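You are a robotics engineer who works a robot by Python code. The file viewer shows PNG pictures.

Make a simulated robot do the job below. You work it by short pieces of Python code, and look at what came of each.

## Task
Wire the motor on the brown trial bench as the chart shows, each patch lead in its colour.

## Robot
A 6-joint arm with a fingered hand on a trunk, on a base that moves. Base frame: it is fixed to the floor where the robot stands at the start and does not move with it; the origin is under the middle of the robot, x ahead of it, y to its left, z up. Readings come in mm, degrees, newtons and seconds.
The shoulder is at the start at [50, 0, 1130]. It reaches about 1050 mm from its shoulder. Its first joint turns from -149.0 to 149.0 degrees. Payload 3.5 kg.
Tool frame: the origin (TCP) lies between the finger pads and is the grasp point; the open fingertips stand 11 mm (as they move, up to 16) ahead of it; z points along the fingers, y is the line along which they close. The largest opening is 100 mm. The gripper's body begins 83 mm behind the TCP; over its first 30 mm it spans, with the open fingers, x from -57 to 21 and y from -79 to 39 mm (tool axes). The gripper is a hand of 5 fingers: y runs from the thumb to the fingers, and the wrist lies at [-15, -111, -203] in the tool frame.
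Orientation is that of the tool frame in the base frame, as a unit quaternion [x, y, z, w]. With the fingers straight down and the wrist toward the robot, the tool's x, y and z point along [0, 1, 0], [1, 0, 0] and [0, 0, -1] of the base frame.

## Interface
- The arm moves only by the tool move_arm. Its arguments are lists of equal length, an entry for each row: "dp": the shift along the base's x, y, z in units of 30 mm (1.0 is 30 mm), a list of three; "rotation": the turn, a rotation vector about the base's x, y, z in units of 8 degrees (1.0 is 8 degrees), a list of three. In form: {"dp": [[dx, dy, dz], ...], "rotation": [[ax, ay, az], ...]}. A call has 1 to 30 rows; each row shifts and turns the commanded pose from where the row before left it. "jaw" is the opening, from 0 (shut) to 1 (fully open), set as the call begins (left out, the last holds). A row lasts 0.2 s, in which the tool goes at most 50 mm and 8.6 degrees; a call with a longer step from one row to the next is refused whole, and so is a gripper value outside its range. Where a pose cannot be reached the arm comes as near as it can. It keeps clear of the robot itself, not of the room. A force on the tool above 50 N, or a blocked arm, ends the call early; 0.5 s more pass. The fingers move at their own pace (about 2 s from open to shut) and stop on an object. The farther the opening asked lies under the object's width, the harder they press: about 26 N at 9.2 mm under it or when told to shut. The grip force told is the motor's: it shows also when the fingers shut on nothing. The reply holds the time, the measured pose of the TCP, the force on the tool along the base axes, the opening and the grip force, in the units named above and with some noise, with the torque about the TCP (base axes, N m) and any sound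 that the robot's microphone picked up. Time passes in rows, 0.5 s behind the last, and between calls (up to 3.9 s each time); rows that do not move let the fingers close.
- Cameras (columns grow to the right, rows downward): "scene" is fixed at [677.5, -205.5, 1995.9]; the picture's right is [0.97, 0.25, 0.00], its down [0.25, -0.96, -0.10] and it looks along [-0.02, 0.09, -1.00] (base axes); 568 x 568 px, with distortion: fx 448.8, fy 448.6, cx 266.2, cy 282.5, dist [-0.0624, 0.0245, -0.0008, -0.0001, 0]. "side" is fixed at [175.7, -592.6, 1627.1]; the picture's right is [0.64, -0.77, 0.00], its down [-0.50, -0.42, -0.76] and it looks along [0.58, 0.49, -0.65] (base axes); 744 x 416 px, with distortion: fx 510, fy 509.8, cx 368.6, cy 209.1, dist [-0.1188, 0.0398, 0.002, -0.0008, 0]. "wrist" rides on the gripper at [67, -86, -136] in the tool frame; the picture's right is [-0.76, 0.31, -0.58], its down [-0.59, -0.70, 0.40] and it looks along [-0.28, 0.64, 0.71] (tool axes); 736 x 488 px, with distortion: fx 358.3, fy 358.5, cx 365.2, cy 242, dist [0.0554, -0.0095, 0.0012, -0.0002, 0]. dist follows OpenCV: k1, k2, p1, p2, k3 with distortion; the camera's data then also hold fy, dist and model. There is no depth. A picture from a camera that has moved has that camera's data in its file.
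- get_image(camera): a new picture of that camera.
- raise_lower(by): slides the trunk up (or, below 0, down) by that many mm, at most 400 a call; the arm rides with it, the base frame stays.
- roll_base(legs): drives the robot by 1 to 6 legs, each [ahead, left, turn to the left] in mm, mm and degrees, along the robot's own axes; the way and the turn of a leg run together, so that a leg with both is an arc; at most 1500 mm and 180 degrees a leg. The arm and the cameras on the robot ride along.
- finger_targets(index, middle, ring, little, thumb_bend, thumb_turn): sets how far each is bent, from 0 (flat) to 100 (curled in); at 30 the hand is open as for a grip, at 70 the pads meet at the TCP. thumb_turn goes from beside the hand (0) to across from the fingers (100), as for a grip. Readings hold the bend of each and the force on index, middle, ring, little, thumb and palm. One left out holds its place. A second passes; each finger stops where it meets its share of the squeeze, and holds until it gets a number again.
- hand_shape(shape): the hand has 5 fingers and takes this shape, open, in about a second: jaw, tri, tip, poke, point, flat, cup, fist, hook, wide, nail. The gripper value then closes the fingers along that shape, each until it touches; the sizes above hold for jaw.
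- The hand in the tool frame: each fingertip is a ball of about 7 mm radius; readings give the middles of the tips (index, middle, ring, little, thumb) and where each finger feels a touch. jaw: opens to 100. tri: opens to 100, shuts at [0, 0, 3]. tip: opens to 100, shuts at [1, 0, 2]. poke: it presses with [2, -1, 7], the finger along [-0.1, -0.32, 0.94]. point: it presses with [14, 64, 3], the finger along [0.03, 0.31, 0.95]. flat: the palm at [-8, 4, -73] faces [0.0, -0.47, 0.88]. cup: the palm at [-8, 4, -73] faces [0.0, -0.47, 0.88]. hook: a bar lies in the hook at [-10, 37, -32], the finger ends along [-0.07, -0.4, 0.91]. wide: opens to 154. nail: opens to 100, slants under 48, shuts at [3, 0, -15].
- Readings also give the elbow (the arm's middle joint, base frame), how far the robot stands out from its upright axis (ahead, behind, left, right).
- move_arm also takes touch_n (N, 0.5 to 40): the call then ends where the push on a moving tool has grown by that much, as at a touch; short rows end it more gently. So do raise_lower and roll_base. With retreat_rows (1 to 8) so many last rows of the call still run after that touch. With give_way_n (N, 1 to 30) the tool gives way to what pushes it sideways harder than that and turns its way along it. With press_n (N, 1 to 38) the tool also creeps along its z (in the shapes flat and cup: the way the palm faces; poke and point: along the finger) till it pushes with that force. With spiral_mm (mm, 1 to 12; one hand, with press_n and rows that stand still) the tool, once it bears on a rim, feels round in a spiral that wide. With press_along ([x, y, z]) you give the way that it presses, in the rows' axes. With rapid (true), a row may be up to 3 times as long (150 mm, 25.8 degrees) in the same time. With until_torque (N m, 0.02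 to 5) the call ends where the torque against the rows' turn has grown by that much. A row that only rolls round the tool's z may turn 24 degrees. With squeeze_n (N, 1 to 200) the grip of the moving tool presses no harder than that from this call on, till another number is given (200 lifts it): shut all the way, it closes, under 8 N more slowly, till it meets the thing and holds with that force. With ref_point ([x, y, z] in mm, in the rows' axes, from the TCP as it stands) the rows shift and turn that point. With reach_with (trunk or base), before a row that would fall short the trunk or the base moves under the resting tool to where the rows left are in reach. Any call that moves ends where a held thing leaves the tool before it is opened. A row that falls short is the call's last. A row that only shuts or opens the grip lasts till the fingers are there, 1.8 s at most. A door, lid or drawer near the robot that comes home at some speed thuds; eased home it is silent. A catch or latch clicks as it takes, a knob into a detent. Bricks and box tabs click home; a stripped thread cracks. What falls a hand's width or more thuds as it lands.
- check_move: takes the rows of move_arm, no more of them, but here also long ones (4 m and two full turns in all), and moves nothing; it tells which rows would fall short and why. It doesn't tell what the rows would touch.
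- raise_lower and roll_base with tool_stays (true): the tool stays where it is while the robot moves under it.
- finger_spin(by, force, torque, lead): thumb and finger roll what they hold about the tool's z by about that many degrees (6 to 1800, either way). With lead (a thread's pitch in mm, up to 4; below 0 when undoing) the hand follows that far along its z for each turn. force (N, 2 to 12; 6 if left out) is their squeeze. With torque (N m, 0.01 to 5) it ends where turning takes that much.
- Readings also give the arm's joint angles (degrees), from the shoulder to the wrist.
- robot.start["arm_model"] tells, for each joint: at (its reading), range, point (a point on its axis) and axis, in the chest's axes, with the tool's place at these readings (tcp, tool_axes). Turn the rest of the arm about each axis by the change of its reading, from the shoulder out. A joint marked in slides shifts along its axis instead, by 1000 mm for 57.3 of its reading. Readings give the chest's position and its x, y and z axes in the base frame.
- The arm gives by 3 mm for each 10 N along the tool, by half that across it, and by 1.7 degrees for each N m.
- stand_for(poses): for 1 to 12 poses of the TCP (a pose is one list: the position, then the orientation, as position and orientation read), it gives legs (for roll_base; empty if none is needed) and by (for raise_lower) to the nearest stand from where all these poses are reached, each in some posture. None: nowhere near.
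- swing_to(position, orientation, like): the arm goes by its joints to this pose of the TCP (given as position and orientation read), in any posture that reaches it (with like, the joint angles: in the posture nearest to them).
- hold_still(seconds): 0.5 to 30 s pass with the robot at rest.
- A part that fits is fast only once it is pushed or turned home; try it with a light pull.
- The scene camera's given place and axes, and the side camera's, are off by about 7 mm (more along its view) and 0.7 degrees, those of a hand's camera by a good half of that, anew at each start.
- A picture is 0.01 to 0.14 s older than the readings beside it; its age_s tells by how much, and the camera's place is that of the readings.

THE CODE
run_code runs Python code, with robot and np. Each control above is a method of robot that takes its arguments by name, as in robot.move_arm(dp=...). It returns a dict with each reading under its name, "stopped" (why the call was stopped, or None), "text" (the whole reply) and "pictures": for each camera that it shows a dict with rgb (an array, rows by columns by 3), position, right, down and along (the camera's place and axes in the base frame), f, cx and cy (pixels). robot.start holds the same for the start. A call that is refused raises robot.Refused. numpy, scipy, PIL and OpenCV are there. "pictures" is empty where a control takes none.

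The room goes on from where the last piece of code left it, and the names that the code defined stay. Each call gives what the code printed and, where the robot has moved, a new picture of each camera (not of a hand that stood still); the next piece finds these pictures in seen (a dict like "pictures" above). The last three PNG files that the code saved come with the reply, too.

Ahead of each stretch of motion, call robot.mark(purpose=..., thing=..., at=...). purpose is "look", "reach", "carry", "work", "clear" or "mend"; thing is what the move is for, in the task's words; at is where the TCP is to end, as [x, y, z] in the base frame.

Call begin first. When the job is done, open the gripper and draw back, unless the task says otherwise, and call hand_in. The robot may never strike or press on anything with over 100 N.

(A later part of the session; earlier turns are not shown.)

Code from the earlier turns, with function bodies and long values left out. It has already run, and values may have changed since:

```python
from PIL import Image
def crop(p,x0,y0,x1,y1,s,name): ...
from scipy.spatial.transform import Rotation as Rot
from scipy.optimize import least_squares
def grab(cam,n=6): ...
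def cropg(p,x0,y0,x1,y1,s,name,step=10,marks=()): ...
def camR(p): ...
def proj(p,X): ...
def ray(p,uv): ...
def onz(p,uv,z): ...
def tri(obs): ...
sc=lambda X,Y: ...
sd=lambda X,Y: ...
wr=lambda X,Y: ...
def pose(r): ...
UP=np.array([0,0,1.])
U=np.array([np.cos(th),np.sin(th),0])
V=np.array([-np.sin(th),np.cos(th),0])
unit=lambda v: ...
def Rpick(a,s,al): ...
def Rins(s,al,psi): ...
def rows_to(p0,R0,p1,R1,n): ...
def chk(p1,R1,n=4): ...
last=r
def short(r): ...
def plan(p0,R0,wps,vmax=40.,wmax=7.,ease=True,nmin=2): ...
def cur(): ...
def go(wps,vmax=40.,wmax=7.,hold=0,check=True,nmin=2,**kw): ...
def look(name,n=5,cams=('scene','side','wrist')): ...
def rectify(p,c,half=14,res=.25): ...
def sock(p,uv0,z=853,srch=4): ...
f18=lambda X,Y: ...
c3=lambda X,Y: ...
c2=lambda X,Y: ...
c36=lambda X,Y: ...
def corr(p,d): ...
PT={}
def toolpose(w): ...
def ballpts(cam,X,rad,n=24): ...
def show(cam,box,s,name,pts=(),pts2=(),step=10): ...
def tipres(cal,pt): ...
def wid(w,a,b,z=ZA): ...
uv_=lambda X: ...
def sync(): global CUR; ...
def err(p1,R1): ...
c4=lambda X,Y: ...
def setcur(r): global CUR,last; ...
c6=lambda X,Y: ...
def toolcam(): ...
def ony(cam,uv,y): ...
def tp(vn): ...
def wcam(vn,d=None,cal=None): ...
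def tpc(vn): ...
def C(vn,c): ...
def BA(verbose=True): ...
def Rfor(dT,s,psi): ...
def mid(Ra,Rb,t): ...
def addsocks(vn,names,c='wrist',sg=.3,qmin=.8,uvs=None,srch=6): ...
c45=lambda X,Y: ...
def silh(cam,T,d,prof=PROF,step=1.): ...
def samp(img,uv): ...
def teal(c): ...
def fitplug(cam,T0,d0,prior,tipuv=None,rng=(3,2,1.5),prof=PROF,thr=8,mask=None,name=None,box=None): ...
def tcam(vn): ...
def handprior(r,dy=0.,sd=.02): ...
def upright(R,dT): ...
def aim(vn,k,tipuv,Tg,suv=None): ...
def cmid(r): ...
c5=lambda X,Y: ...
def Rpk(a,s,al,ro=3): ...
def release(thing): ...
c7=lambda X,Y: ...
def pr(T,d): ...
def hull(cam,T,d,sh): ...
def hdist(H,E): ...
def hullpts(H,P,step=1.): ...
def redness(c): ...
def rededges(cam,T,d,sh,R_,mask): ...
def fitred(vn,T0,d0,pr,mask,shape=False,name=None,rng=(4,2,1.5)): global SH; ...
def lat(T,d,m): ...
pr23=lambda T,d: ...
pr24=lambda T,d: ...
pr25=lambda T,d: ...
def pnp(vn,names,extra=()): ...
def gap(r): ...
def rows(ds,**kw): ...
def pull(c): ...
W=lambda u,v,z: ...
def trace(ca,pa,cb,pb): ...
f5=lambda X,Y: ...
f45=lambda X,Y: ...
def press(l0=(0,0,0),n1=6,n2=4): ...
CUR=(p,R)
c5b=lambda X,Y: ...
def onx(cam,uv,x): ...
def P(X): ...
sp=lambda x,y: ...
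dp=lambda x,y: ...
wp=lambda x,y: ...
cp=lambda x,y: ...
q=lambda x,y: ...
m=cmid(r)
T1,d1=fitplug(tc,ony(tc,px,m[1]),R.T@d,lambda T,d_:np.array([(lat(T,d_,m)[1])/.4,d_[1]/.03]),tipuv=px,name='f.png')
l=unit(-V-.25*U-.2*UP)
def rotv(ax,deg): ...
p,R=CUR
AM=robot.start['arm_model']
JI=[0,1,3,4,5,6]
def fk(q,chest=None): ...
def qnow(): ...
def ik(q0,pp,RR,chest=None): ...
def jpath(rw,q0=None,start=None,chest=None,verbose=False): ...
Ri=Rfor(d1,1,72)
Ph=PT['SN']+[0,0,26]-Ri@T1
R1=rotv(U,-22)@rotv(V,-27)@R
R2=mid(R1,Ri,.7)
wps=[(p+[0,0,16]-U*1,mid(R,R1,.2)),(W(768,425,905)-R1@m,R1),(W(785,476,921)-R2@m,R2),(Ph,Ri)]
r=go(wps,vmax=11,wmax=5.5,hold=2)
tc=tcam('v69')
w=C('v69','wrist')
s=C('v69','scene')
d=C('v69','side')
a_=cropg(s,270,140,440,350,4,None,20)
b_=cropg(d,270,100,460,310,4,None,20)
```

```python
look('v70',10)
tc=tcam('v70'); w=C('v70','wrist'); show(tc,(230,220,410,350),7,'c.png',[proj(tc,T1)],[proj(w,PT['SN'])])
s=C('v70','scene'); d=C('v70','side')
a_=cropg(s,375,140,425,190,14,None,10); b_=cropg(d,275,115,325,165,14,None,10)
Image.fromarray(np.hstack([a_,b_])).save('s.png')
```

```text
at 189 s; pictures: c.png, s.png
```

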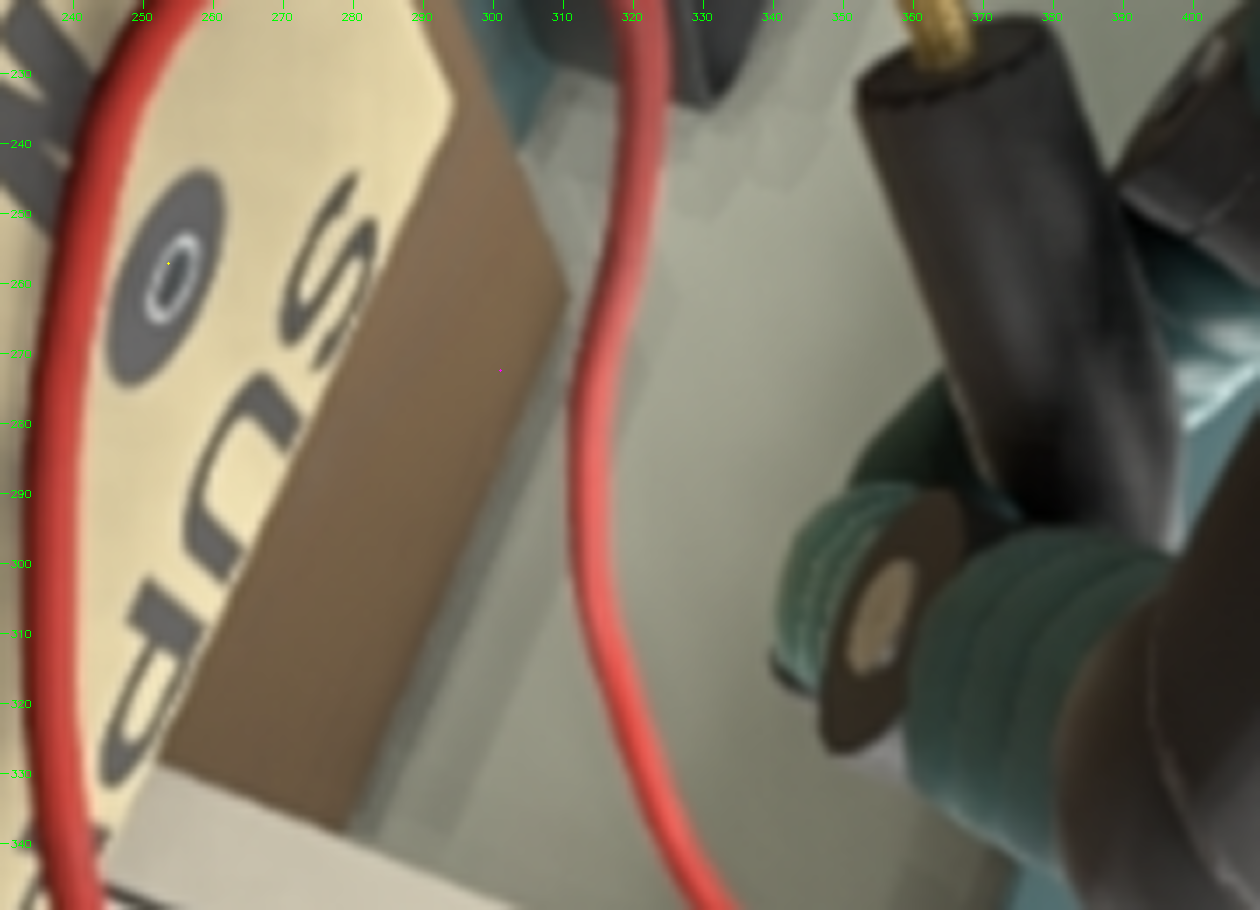

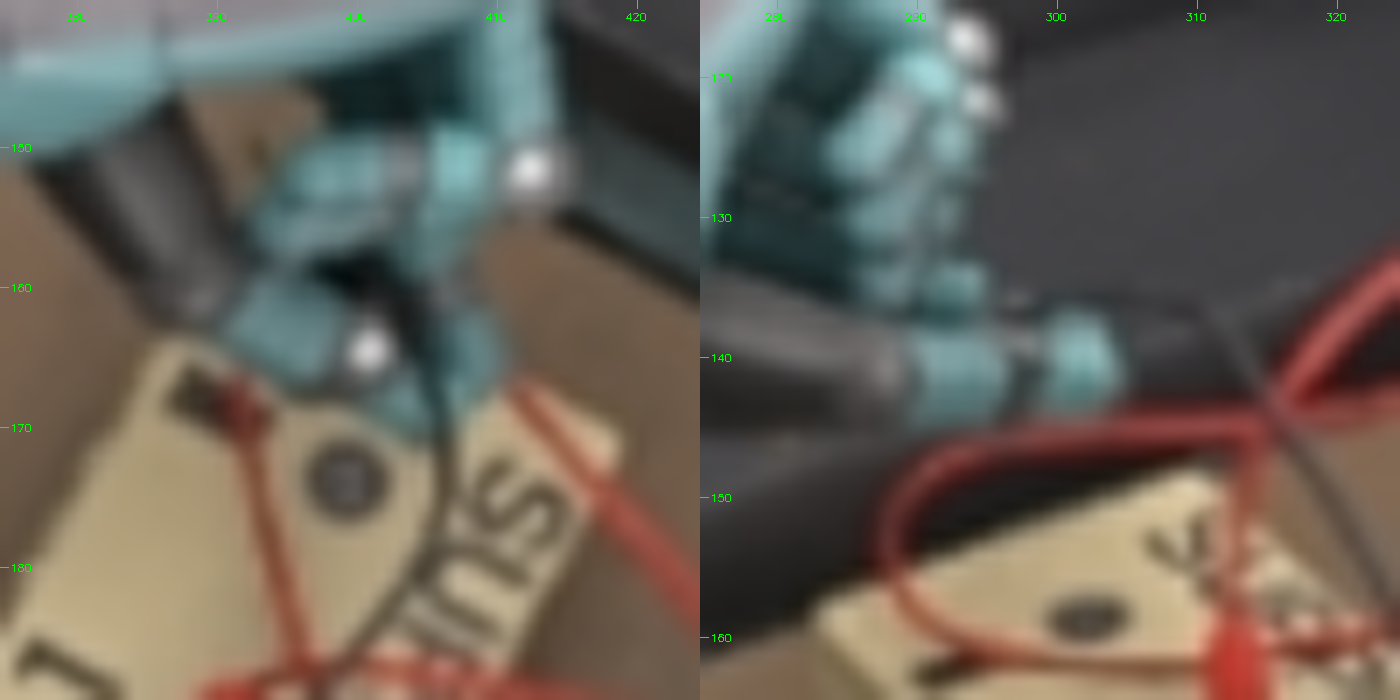

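```python
look('v71',6)
w=C('v71','wrist'); Image.fromarray(np.clip(255*(w['rgb']/255.)**.7,0,255).astype(np.uint8)).resize((1472,976),Image.BICUBIC).save('w.png')
s=C('v71','scene'); d=C('v71','side')
a_=cropg(s,340,120,450,260,7,None,10); b_=cropg(d,260,95,370,235,7,None,10)
Image.fromarray(np.hstack([a_,b_])).save('s.png')
```

```text
at 189 s; pictures: w.png, s.png
```

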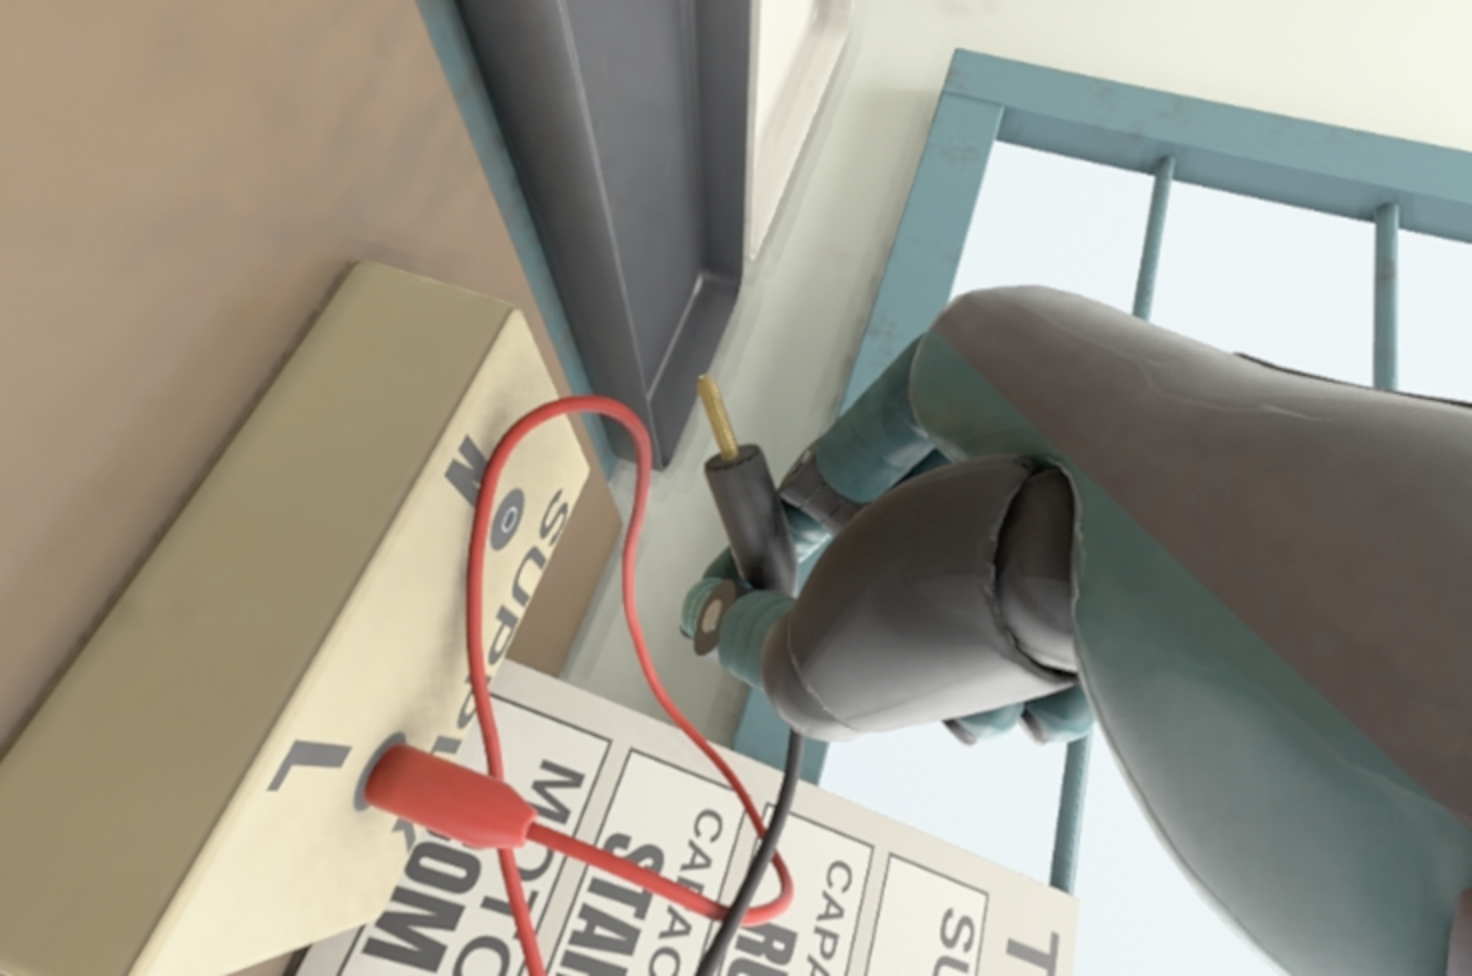

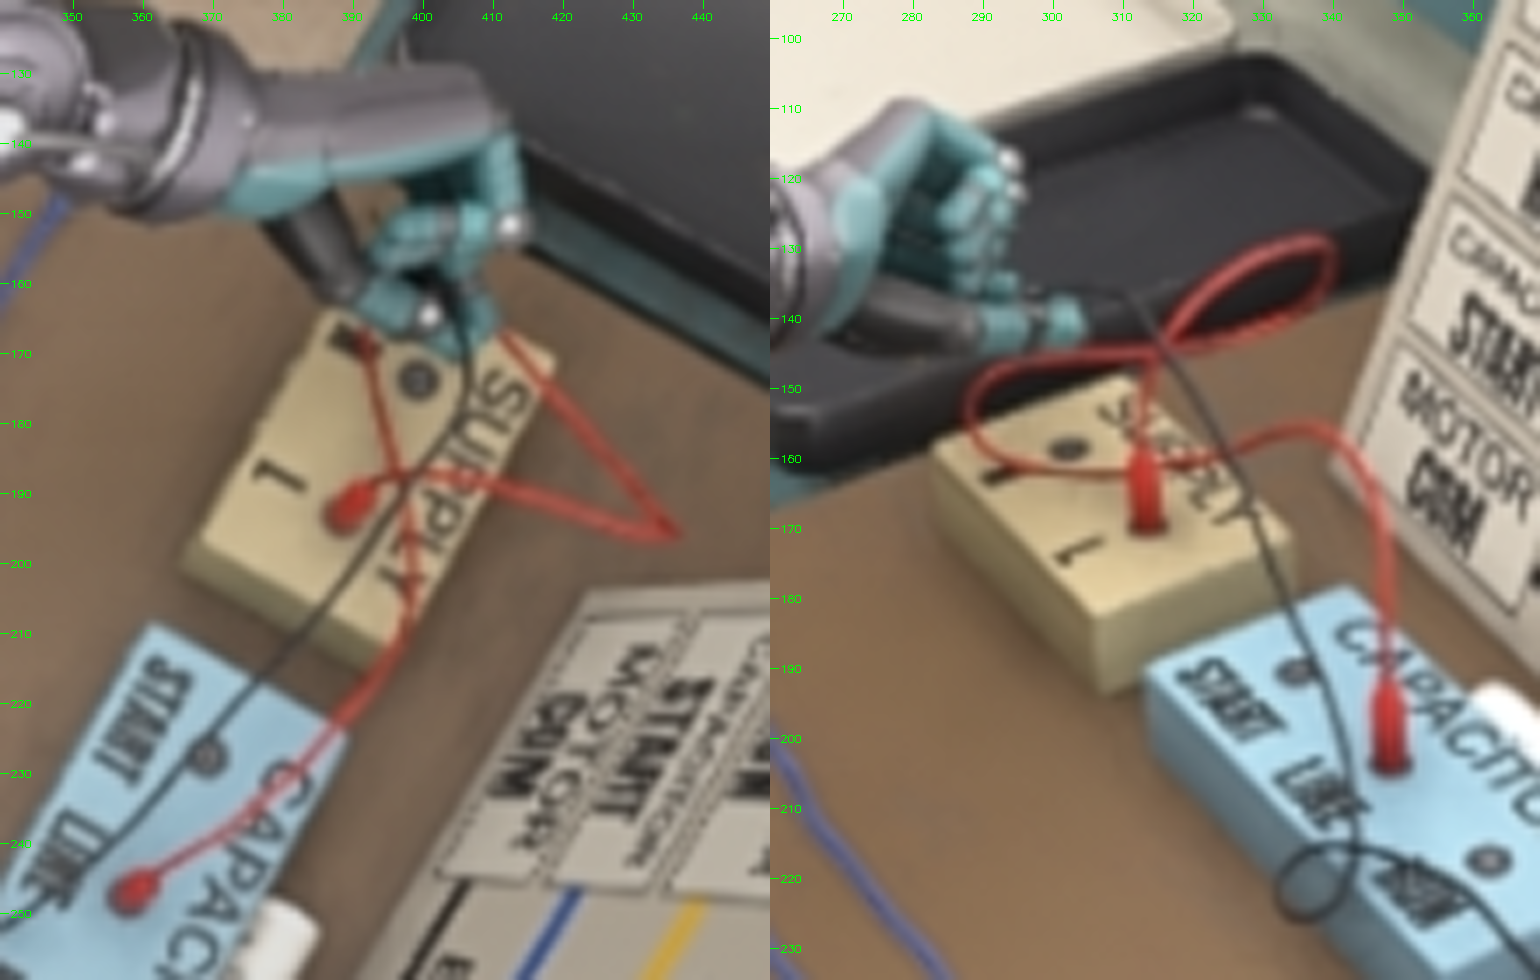

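```python
tc=tcam('v71'); p,R=tpc('v71')
px=np.array([351,187.]); 
best=None
T0=tc['position']+ray(tc,px)*140; B0=tc['position']+ray(tc,np.array([366,229.]))*148
T2,d2=fitplug(tc,T0,unit(T0-B0),lambda T,d:np.zeros(1),tipuv=px,rng=(4,3,2,1.5),name='f.png')
print('tail in tool',T2-53*d2,'world tip',P(p+R@T2),'tail',P(p+R@(T2-53*d2)))
s=C('v71','scene'); d=C('v71','side')
cropg(s,290,160,420,335,6,'s.png',10); cropg(d,290,125,425,275,7,'d.png',10)
```

```text
fit tip [ 41.83  17.71 -37.56] dir [ 0.84  0.46 -0.3 ] n 68 dr [ 0.05 -0.21]
tail in tool [ -2.56  -6.61 -21.84] world tip [763.8 522.3 902.8] tail [790.8 487.8 932.8]
at 189 s; pictures: f.png, s.png, d.png
```

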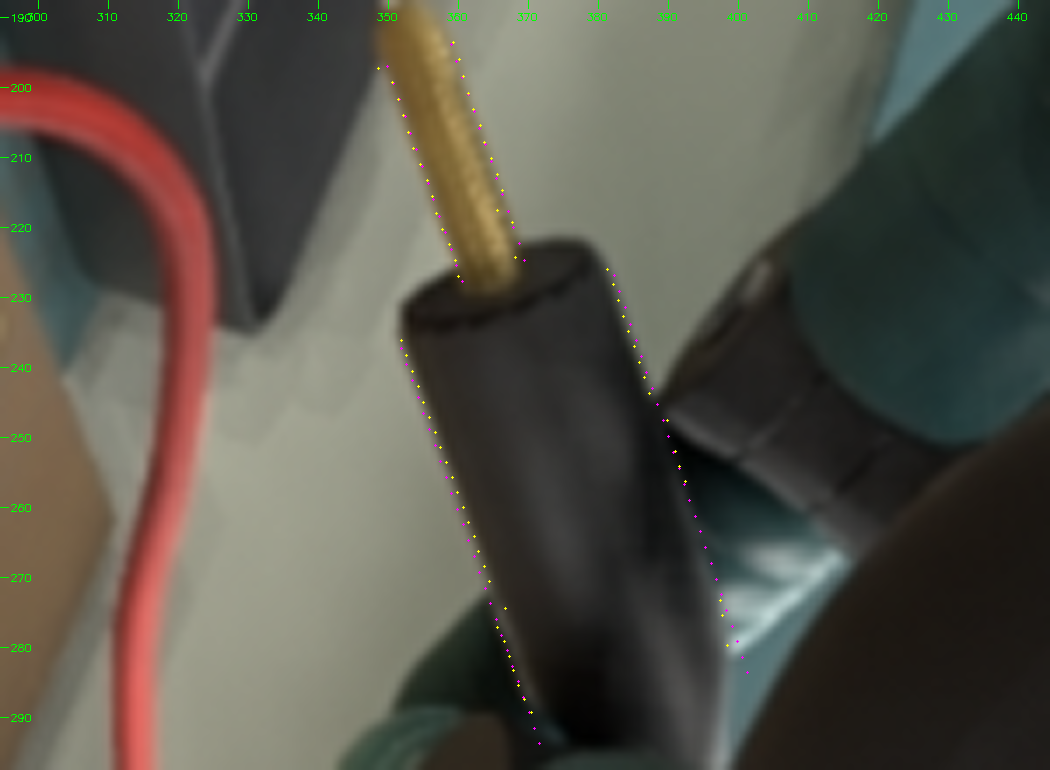

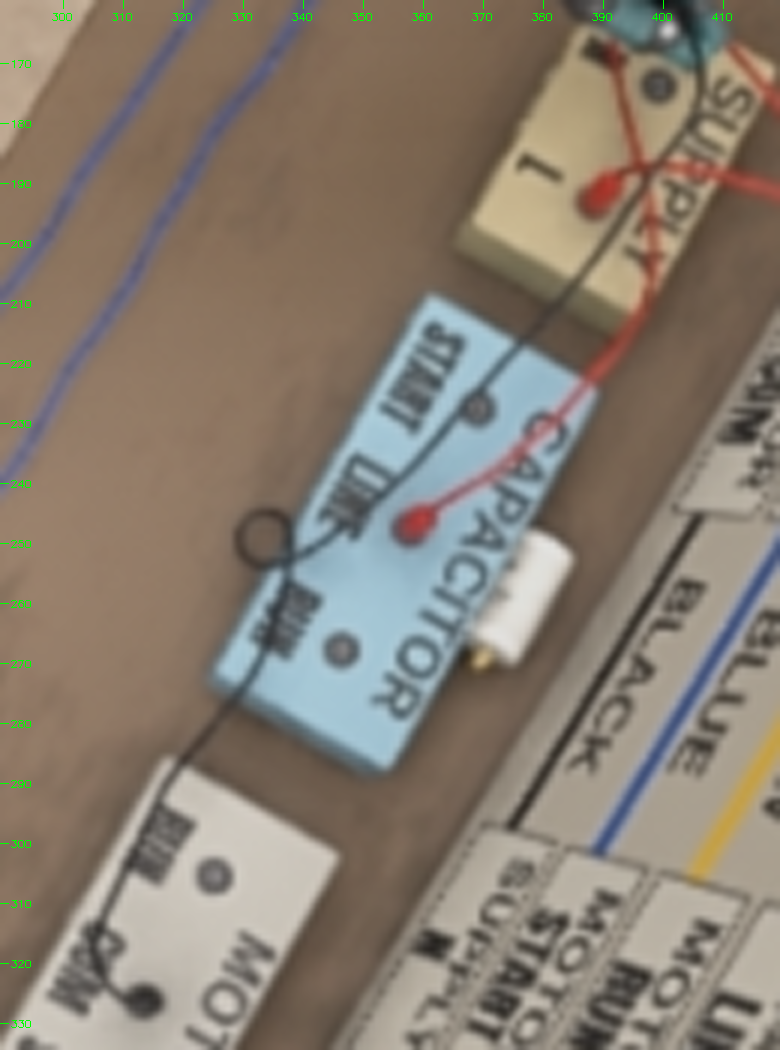

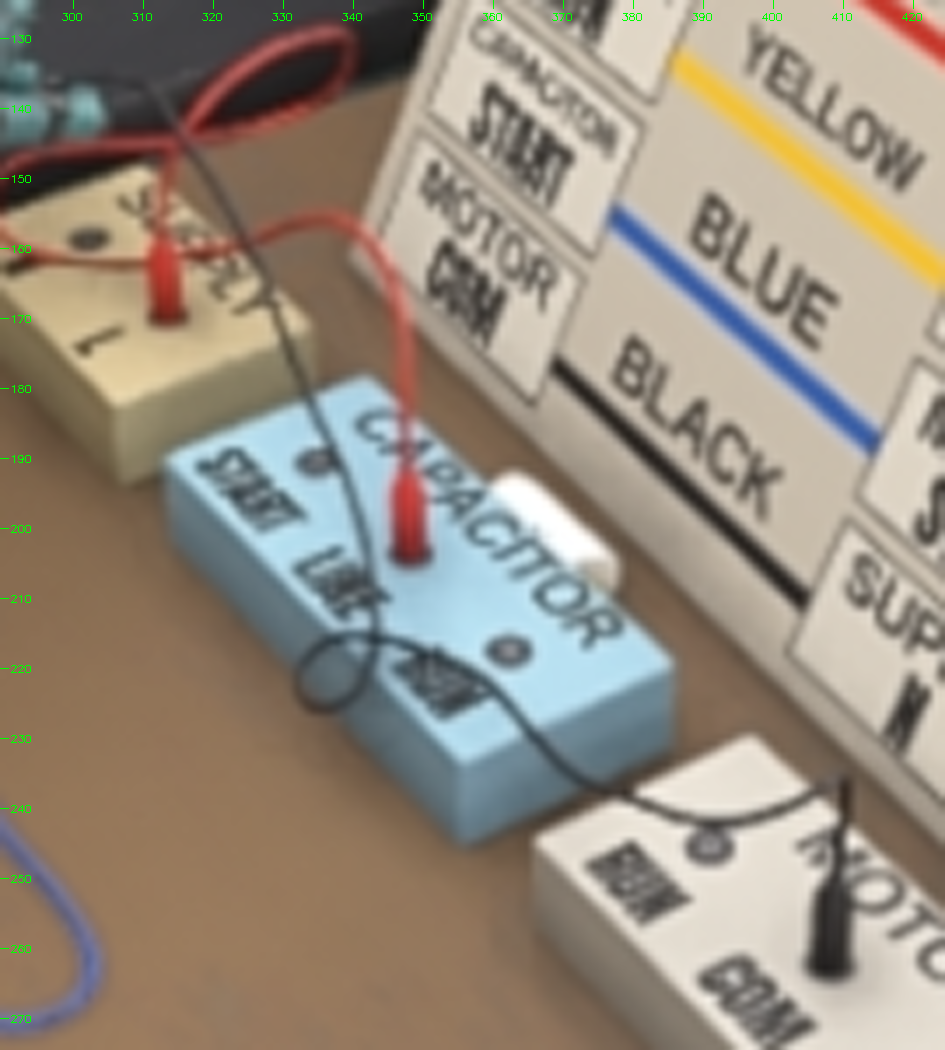

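```python
p,R=CUR
Rl=Rpk(V,1,5,-12)
robot.mark(purpose='mend',thing='black lead, second plug',at=list(W(786,362,880)))
wps=[(W(785,450,916),mid(R,Rl,.2)),(W(782,400,905),mid(R,Rl,.6))]
jpath(plan(*CUR,wps,12,6))
r=go(wps,vmax=12,wmax=6,hold=2)
look('v72',4)
w=C('v72','wrist'); Image.fromarray(np.clip(255*(w['rgb']/255.)**.7,0,255).astype(np.uint8)).resize((1472,976),Image.BICUBIC).save('w.png')
s=C('v72','scene'); d=C('v72','side')
a_=cropg(s,270,140,440,350,4,None,20); b_=cropg(d,270,100,460,310,4,None,20)
Image.fromarray(np.hstack([a_,b_])).save('s.png')
```

```text
rows 11 min|J6| 21.1 max step [0.7 0.2 0.6 1.7 1.4 5.8] slide 10.8 13.4 end [-17.  84.  11. -37. -33.  20.]
t 192.1 pos [860.8, 178.6, 904.0] F [1.0, -0.6, -0.5] M [0.01, -0.02, -0.01] w 0.0 grip 26.0 ff [2.2, 0.0, 0.0, 0.0, 2.6, 0.0] stop None
  tips [1.1, 10.3, 1.9] [3.2, 1.3, 1.7] J [-17.1, 83.6, 0.0, 10.9, -37.9, -32.8, 20.6] trunk [-625.0, 85.0]
   ['mean force: [-0.15, -0.14, -0.11]', 'touch: [[4.6, 8.6, -22.5], -, -, -, [1.5, -4.1, -21.0]]', "joints allow a turn about the tool's z of: [100.0, -110.0]"]
at 192 s; pictures: scene, wrist, side, w.png, s.png
```

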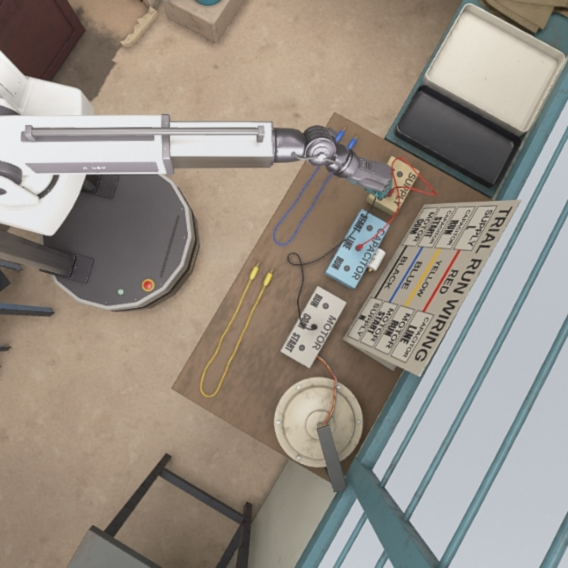

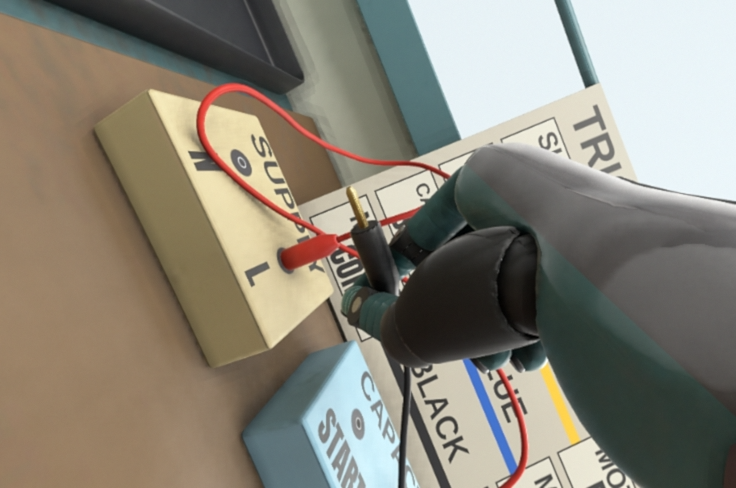

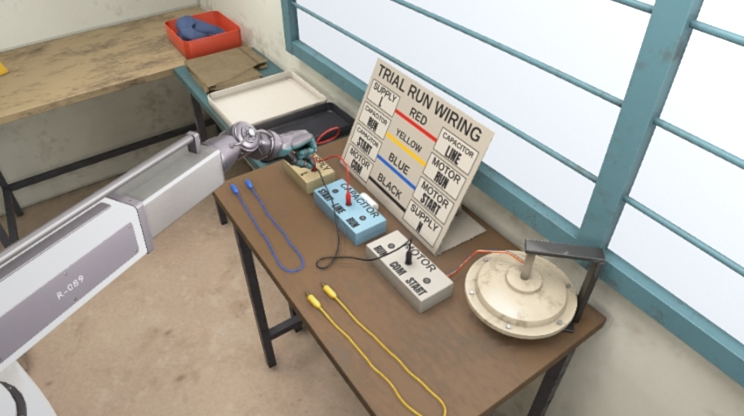

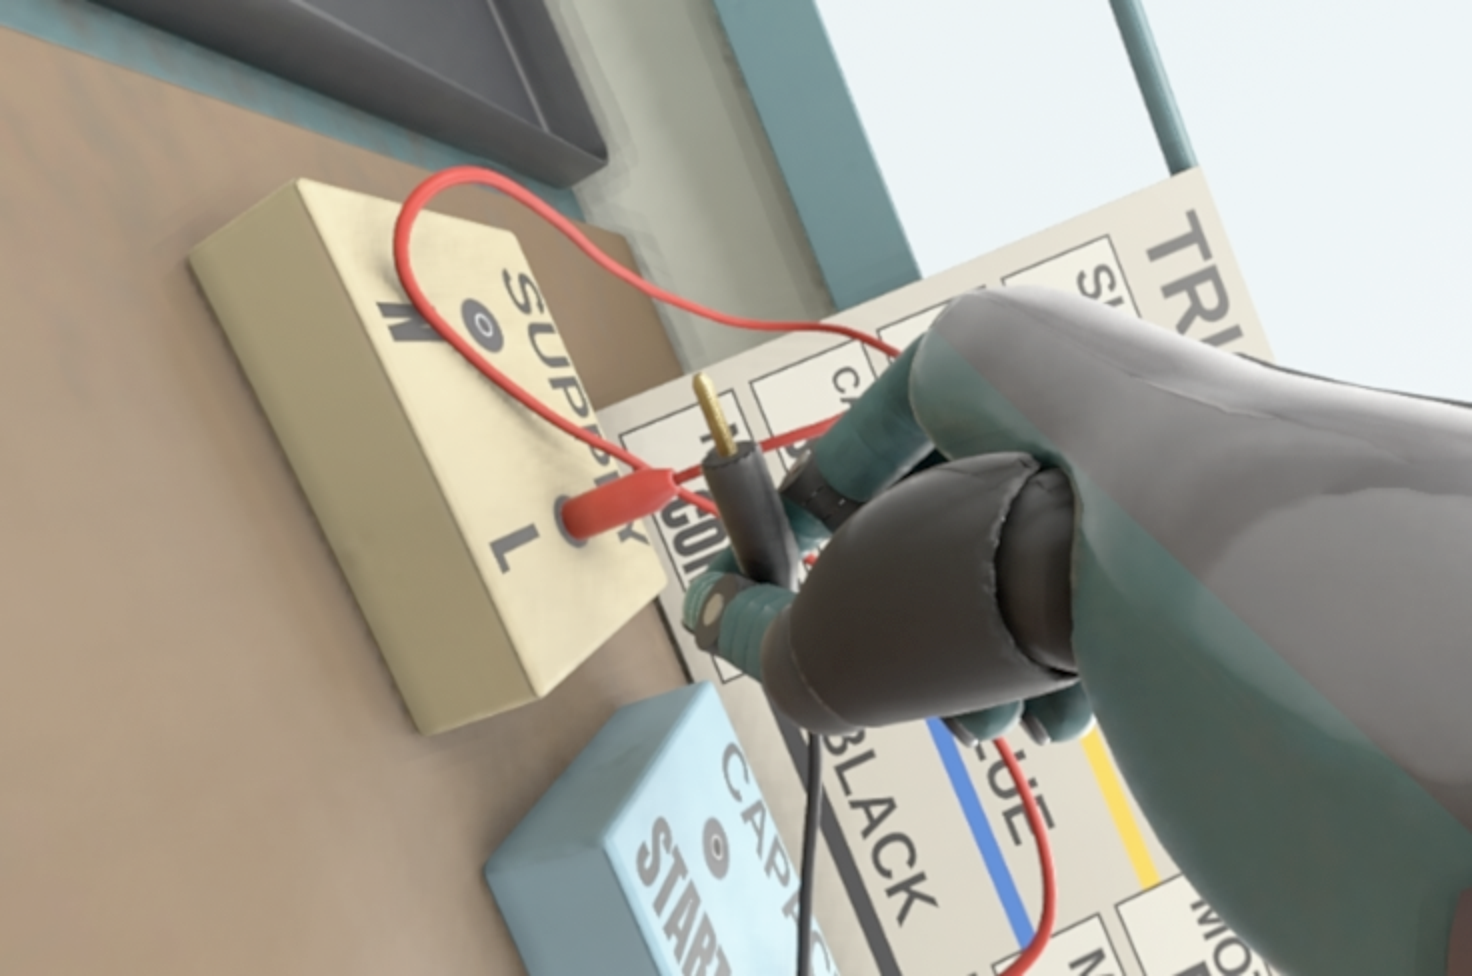

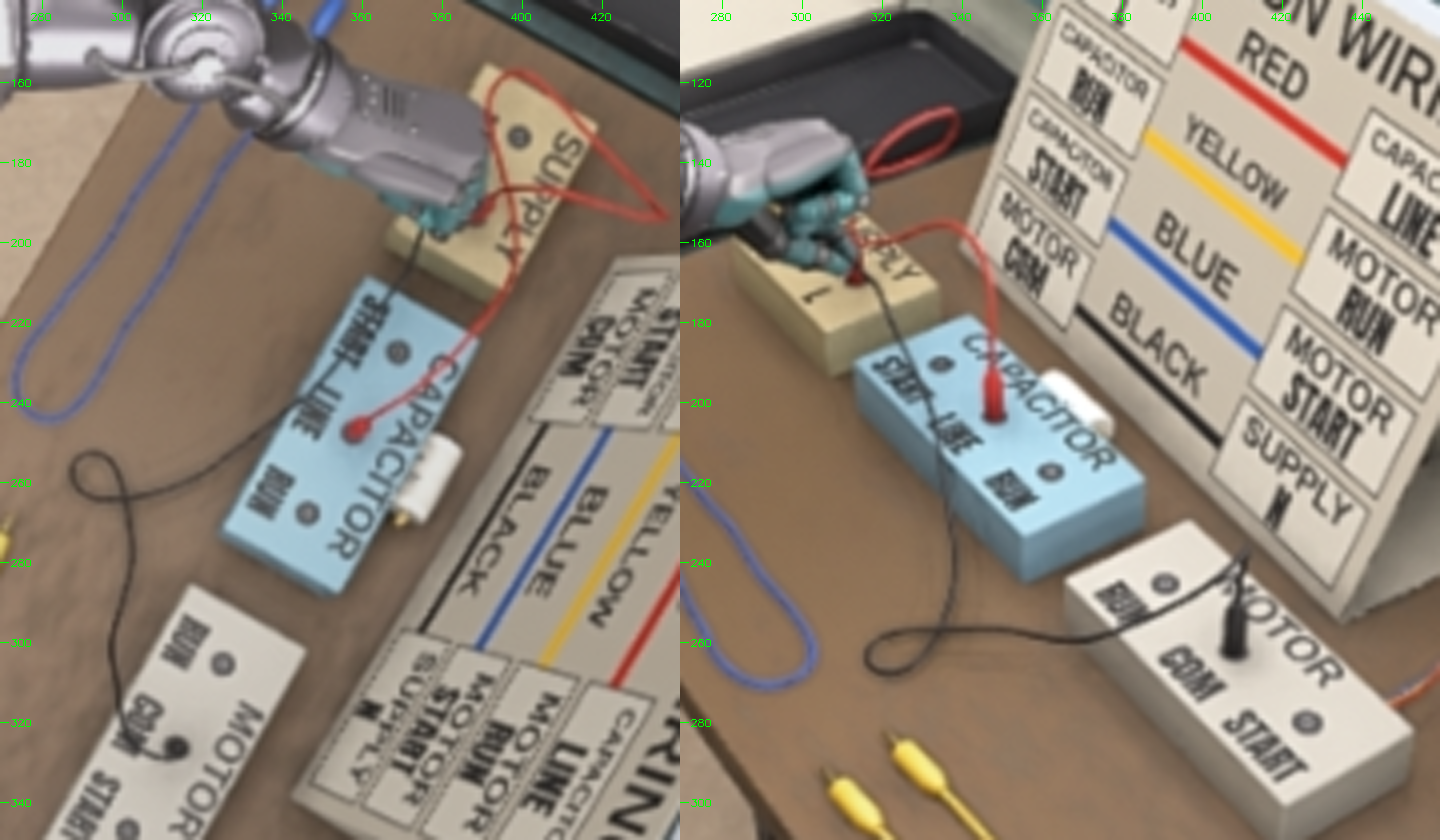

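```python
tc=tcam('v72')
T2,d2=fitplug(tc,T2,d2,lambda T,d:np.array([np.linalg.norm(lat(T,d,np.array([3,2.2,-21.7])))/1.]),tipuv=np.array([349.5,186]),rng=(3,2,1.5))
tail2=T2-53*d2; print(tail2)
def caps(pts):
    out=[]
    for (a,ra),(b,rb) in zip(pts[:-1],pts[1:]):
        for k in np.linspace(0,1,5): out.append(np.r_[np.array(a)*(1-k)+np.array(b)*k,ra*(1-k)+rb*k])
    return out
FING=caps([((-9,25,-72),9),((-9,33,-27),9.5),((-9,8,-30),7),((-9,-12,-32),7)])+caps([((-29,20,-75),9),((-29,20,-35),9),((-24,-17,-40),7)])+caps([((-45,12,-80),9),((-43,9,-44),9),((-33,-16,-49),7)])
HS=np.array(FING+caps([((1.1,10.3,3),7),((3.5,14,-13.5),6.5),((6,21,-38),9.5),((10,22,-80),12)])+caps([((3.2,0,3.5),8),((2,-12.5,-19),9.5),((3,-35,-45),13)]))
HO=np.array(FING+caps([((0,20.5,5),7),((2.5,22,-11),6.5),((6,27,-37),9.5),((10,22,-80),12)])+caps([((0,-22,4.5),8),((2,-30,-18),9.5),((3,-42,-48),13)]))
BOX=[((767,400,819),(848,528,859.5)),((767,177,819),(852,363.6,859.5)),((767,-55,819),(852,131,859.5)),((803.5,428,859),(816.3,441,895)),((803.5,263,859),(816.3,276,895)),((803.5,32.5,859),(816.3,45.5,895)),((500,-300,700),(1000,580,819.5))]
M_=np.array([U,V,UP])
def clear(p,R,S,boxes=BOX):
    X=(p+S[:,:3]@R.T)@M_.T; out=[]
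    for lo,hi in boxes:
        dd=np.maximum(np.maximum(np.array(lo)-X,X-np.array(hi)),0); ins=np.minimum(np.max(np.maximum(np.array(lo)-X,X-np.array(hi)),axis=1),0)
        out.append((np.linalg.norm(dd,axis=1)+ins-S[:,3]).min())
    return np.array(out)
def Ralign(R0,dT,a):
    d_=R0@dT; ax=np.cross(d_,a); n=np.linalg.norm(ax); return Rot.from_rotvec(ax/n*np.arctan2(n,d_@a)).as_matrix()@R0
res=[]
for yaw in (0,8,16):
  for pit in (0,10,20):
    a=rotv(UP,yaw)@rotv(U,-pit)@V
    for lean in (-45,-30,-15,0):
      Rx=Ralign(Rpk(V,1,-17,lean),d2,a)
      for vt in (370,374,378):
        for zt in np.arange(864,900,2):
            tl=W(788+yaw*.4,vt,zt); px_=tl-Rx@tail2
            c=min(clear(px_,Rx,HS).min(),clear(px_,Rx,HO).min())
            if c>1.5 and (tl+35*a)[2]>866.5: res.append((zt,yaw,pit,lean,vt,round(c,1),round((tl+35*a)[2],1))); break
for x in sorted(res)[:25]: print(x)
```

```text
fit tip [ 42.76  17.88 -36.49] dir [ 0.87  0.35 -0.34] n 65 dr [ 0.03 -0.08]
[ -3.5   -0.81 -18.6 ]
(np.int64(890), 0, 10, 0, 378, np.float64(3.0), np.float64(883.9))
(np.int64(890), 0, 20, -15, 370, np.float64(1.9), np.float64(878.0))
(np.int64(890), 0, 20, -15, 374, np.float64(2.1), np.float64(878.0))
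(np.int64(890), 0, 20, -15, 378, np.float64(2.4), np.float64(878.0))
(np.int64(890), 0, 20, 0, 378, np.float64(2.7), np.float64(878.0))
(np.int64(890), 8, 10, 0, 374, np.float64(1.5), np.float64(883.9))
(np.int64(890), 8, 10, 0, 378, np.float64(3.1), np.float64(883.9))
(np.int64(890), 8, 20, -15, 370, np.float64(1.9), np.float64(878.0))
(np.int64(890), 8, 20, -15, 374, np.float64(2.1), np.float64(878.0))
(np.int64(890), 8, 20, -15, 378, np.float64(2.6), np.float64(878.0))
(np.int64(890), 8, 20, 0, 378, np.float64(2.7), np.float64(878.0))
(np.int64(890), 16, 10, 0, 374, np.float64(1.6), np.float64(883.9))
(np.int64(890), 16, 10, 0, 378, np.float64(3.3), np.float64(883.9))
(np.int64(890), 16, 20, -15, 370, np.float64(1.8), np.float64(878.0))
(np.int64(890), 16, 20, -15, 374, np.float64(2.3), np.float64(878.0))
(np.int64(890), 16, 20, -15, 378, np.float64(2.8), np.float64(878.0))
(np.int64(890), 16, 20, 0, 378, np.float64(2.7), np.float64(878.0))
(np.int64(892), 0, 0, 0, 370, np.float64(1.9), np.float64(892.0))
(np.int64(892), 0, 0, 0, 374, np.float64(1.9), np.float64(892.0))
(np.int64(892), 0, 0, 0, 378, np.float64(2.2), np.float64(892.0))
(np.int64(892), 0, 10, 0, 370, np.float64(2.1), np.float64(885.9))
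(np.int64(892), 0, 10, 0, 374, np.float64(3.2), np.float64(885.9))
(np.int64(892), 0, 20, -30, 370, np.float64(2.0), np.float64(880.0))
(np.int64(892), 0, 20, -30, 374, np.float64(2.0), np.float64(880.0))
(np.int64(892), 0, 20, -30, 378, np.float64(2.0), np.float64(880.0))
at 192 s; pictures: none, as the robot has not moved
```

```python
res=[]
for yaw in (-20,-12,-5):
  for pit in (0,8,16):
    a=rotv(UP,yaw)@rotv(U,-pit)@V
    for lean in (-30,-15,0,15):
      Rx=Ralign(Rpk(V,1,-17,lean),d2,a)
      for ut in (778,783):
       for vt in (372,376,380):
        for zt in np.arange(864,892,2):
            tl=W(ut,vt,zt); px_=tl-Rx@tail2
            c=min(clear(px_,Rx,HS).min(),clear(px_,Rx,HO).min())
            if c>1.5 and (tl+35*a)[2]>866.5: res.append((int(zt),yaw,pit,lean,ut,vt,float(round(c,1)),float(round((tl+35*a)[2],1)))); break
for x in sorted(res)[:30]: print(x)
Rx=Ralign(Rpk(V,1,-17,-15),d2,rotv(UP,-12)@V); px_=W(783,376,875)-Rx@tail2
for S_ in (HS,HO):
    print([ (i,float(round(clear(px_,Rx,S_[i:i+1]).min(),1)),int(clear(px_,Rx,S_[i:i+1]).argmin())) for i in range(len(S_)) if clear(px_,Rx,S_[i:i+1]).min()<2])
```

```text
(868, -20, 0, -15, 778, 380, 2.5, 868.0)
(868, -20, 0, 0, 778, 380, 4.6, 868.0)
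(868, -20, 0, 0, 783, 380, 4.6, 868.0)
(868, -20, 0, 15, 778, 376, 2.8, 868.0)
(868, -20, 0, 15, 778, 380, 3.7, 868.0)
(868, -20, 0, 15, 783, 376, 2.8, 868.0)
(868, -20, 0, 15, 783, 380, 3.7, 868.0)
(868, -12, 0, 0, 778, 376, 2.6, 868.0)
(868, -12, 0, 0, 778, 380, 4.1, 868.0)
(868, -12, 0, 0, 783, 380, 1.5, 868.0)
(868, -12, 0, 15, 778, 376, 4.1, 868.0)
(868, -12, 0, 15, 783, 376, 2.9, 868.0)
(868, -5, 0, 0, 778, 380, 1.8, 868.0)
(868, -5, 0, 15, 778, 376, 1.8, 868.0)
(870, -12, 0, 15, 778, 380, 2.1, 870.0)
(870, -12, 0, 15, 783, 380, 2.1, 870.0)
(872, -20, 8, 15, 778, 380, 3.1, 867.1)
(872, -20, 8, 15, 783, 380, 3.1, 867.1)
(872, -12, 8, 0, 778, 380, 3.8, 867.1)
(872, -12, 8, 15, 778, 380, 2.1, 867.1)
(872, -12, 8, 15, 783, 380, 2.1, 867.1)
(872, -5, 8, 0, 778, 380, 1.5, 867.1)
(874, -5, 0, 15, 778, 380, 2.2, 874.0)
(874, -5, 0, 15, 783, 380, 2.2, 874.0)
(874, -5, 8, 15, 778, 380, 1.7, 869.1)
(874, -5, 8, 15, 783, 380, 1.7, 869.1)
(882, -5, 0, 15, 783, 376, 2.3, 882.0)
(882, -5, 16, 15, 778, 380, 1.6, 872.4)
(882, -5, 16, 15, 783, 380, 1.6, 872.4)
(886, -20, 8, 0, 778, 380, 1.8, 881.1)
[(50, 1.7, 1)]
[(50, -5.0, 1), (51, -2.6, 1), (52, 0.8, 1)]
at 192 s; pictures: none, as the robot has not moved
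```

```python
Rx=Ralign(Rpk(V,1,-17,-6),d2,rotv(UP,-16)@V); px_=W(780,379,867.5)-Rx@tail2
print(clear(px_,Rx,HS).round(1),clear(px_,Rx,HO).round(1),P(px_))
wps=[(px_+[0,0,38]+V*2,mid(CUR[1],Rx,.8)),(px_+[0,0,14],Rx)]
rw=plan(*CUR,wps,9,5); jpath(rw)
pp,RR=CUR
for d_,r_ in zip(rw['dp'],rw['rotation']):
    pp=pp+np.array(d_)*30; RR=Rot.from_rotvec(np.array(r_)*8,degrees=True).as_matrix()@RR; print(round(clear(pp,RR,HS).min(),1),P(pp+RR@T2),end='; ')
r=go(wps,vmax=9,wmax=5,hold=1)
look('v73',4)
w=C('v73','wrist'); Image.fromarray(np.clip(255*(w['rgb']/255.)**.8,0,255).astype(np.uint8)).resize((1472,976),Image.BICUBIC).save('w.png')
s=C('v73','scene'); d=C('v73','side')
a_=cropg(s,270,140,440,350,4,None,20); b_=cropg(d,270,100,460,310,4,None,20)
Image.fromarray(np.hstack([a_,b_])).save('s.png')
```

```text
[  6.9   5.3 218.   12.3  70.2 299.1  17.1] [  7.2   2.1 218.   11.6  70.2 299.1  15.9] [782.5 375.2 849.1]
rows 9 min|J6| 32.8 max step [0.3 0.5 0.7 1.2 4.7 2.7] slide 10.9 14.7 end [-19.  84.  15. -43. -61.  37.]
22.7 [767.7 449.8 925.9]; 28.0 [772.2 444.6 923.8]; 29.2 [776.9 440.  920.2]; 27.2 [781.5 436.2 915.6]; 22.7 [786.2 433.5 910.1]; 17.6 [789.7 432.  904.2]; 11.3 [791.7 430.9 896.4]; 6.0 [793.6 430.2 886.7]; 5.3 [794.6 429.9 881.5]; t 194.4 pos [854.0, 153.8, 862.4] F [0.0, 0.3, 0.5] M [0.02, 0.01, 0.0] w 0.0 grip 26.4 ff [0.0, 0.0, 0.0, 0.0, 0.0, 0.0] stop None
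  tips [2.7, 8.9, 1.4] [2.8, 0.9, 0.8] J [-19.0, 83.6, 0.0, 14.9, -42.6, -60.8, 36.7] trunk [-625.0, 85.0]
   ["joints allow a turn about the tool's z of: [50.0, -90.0]"]
at 194 s; pictures: scene, wrist, side, w.png, s.png
```

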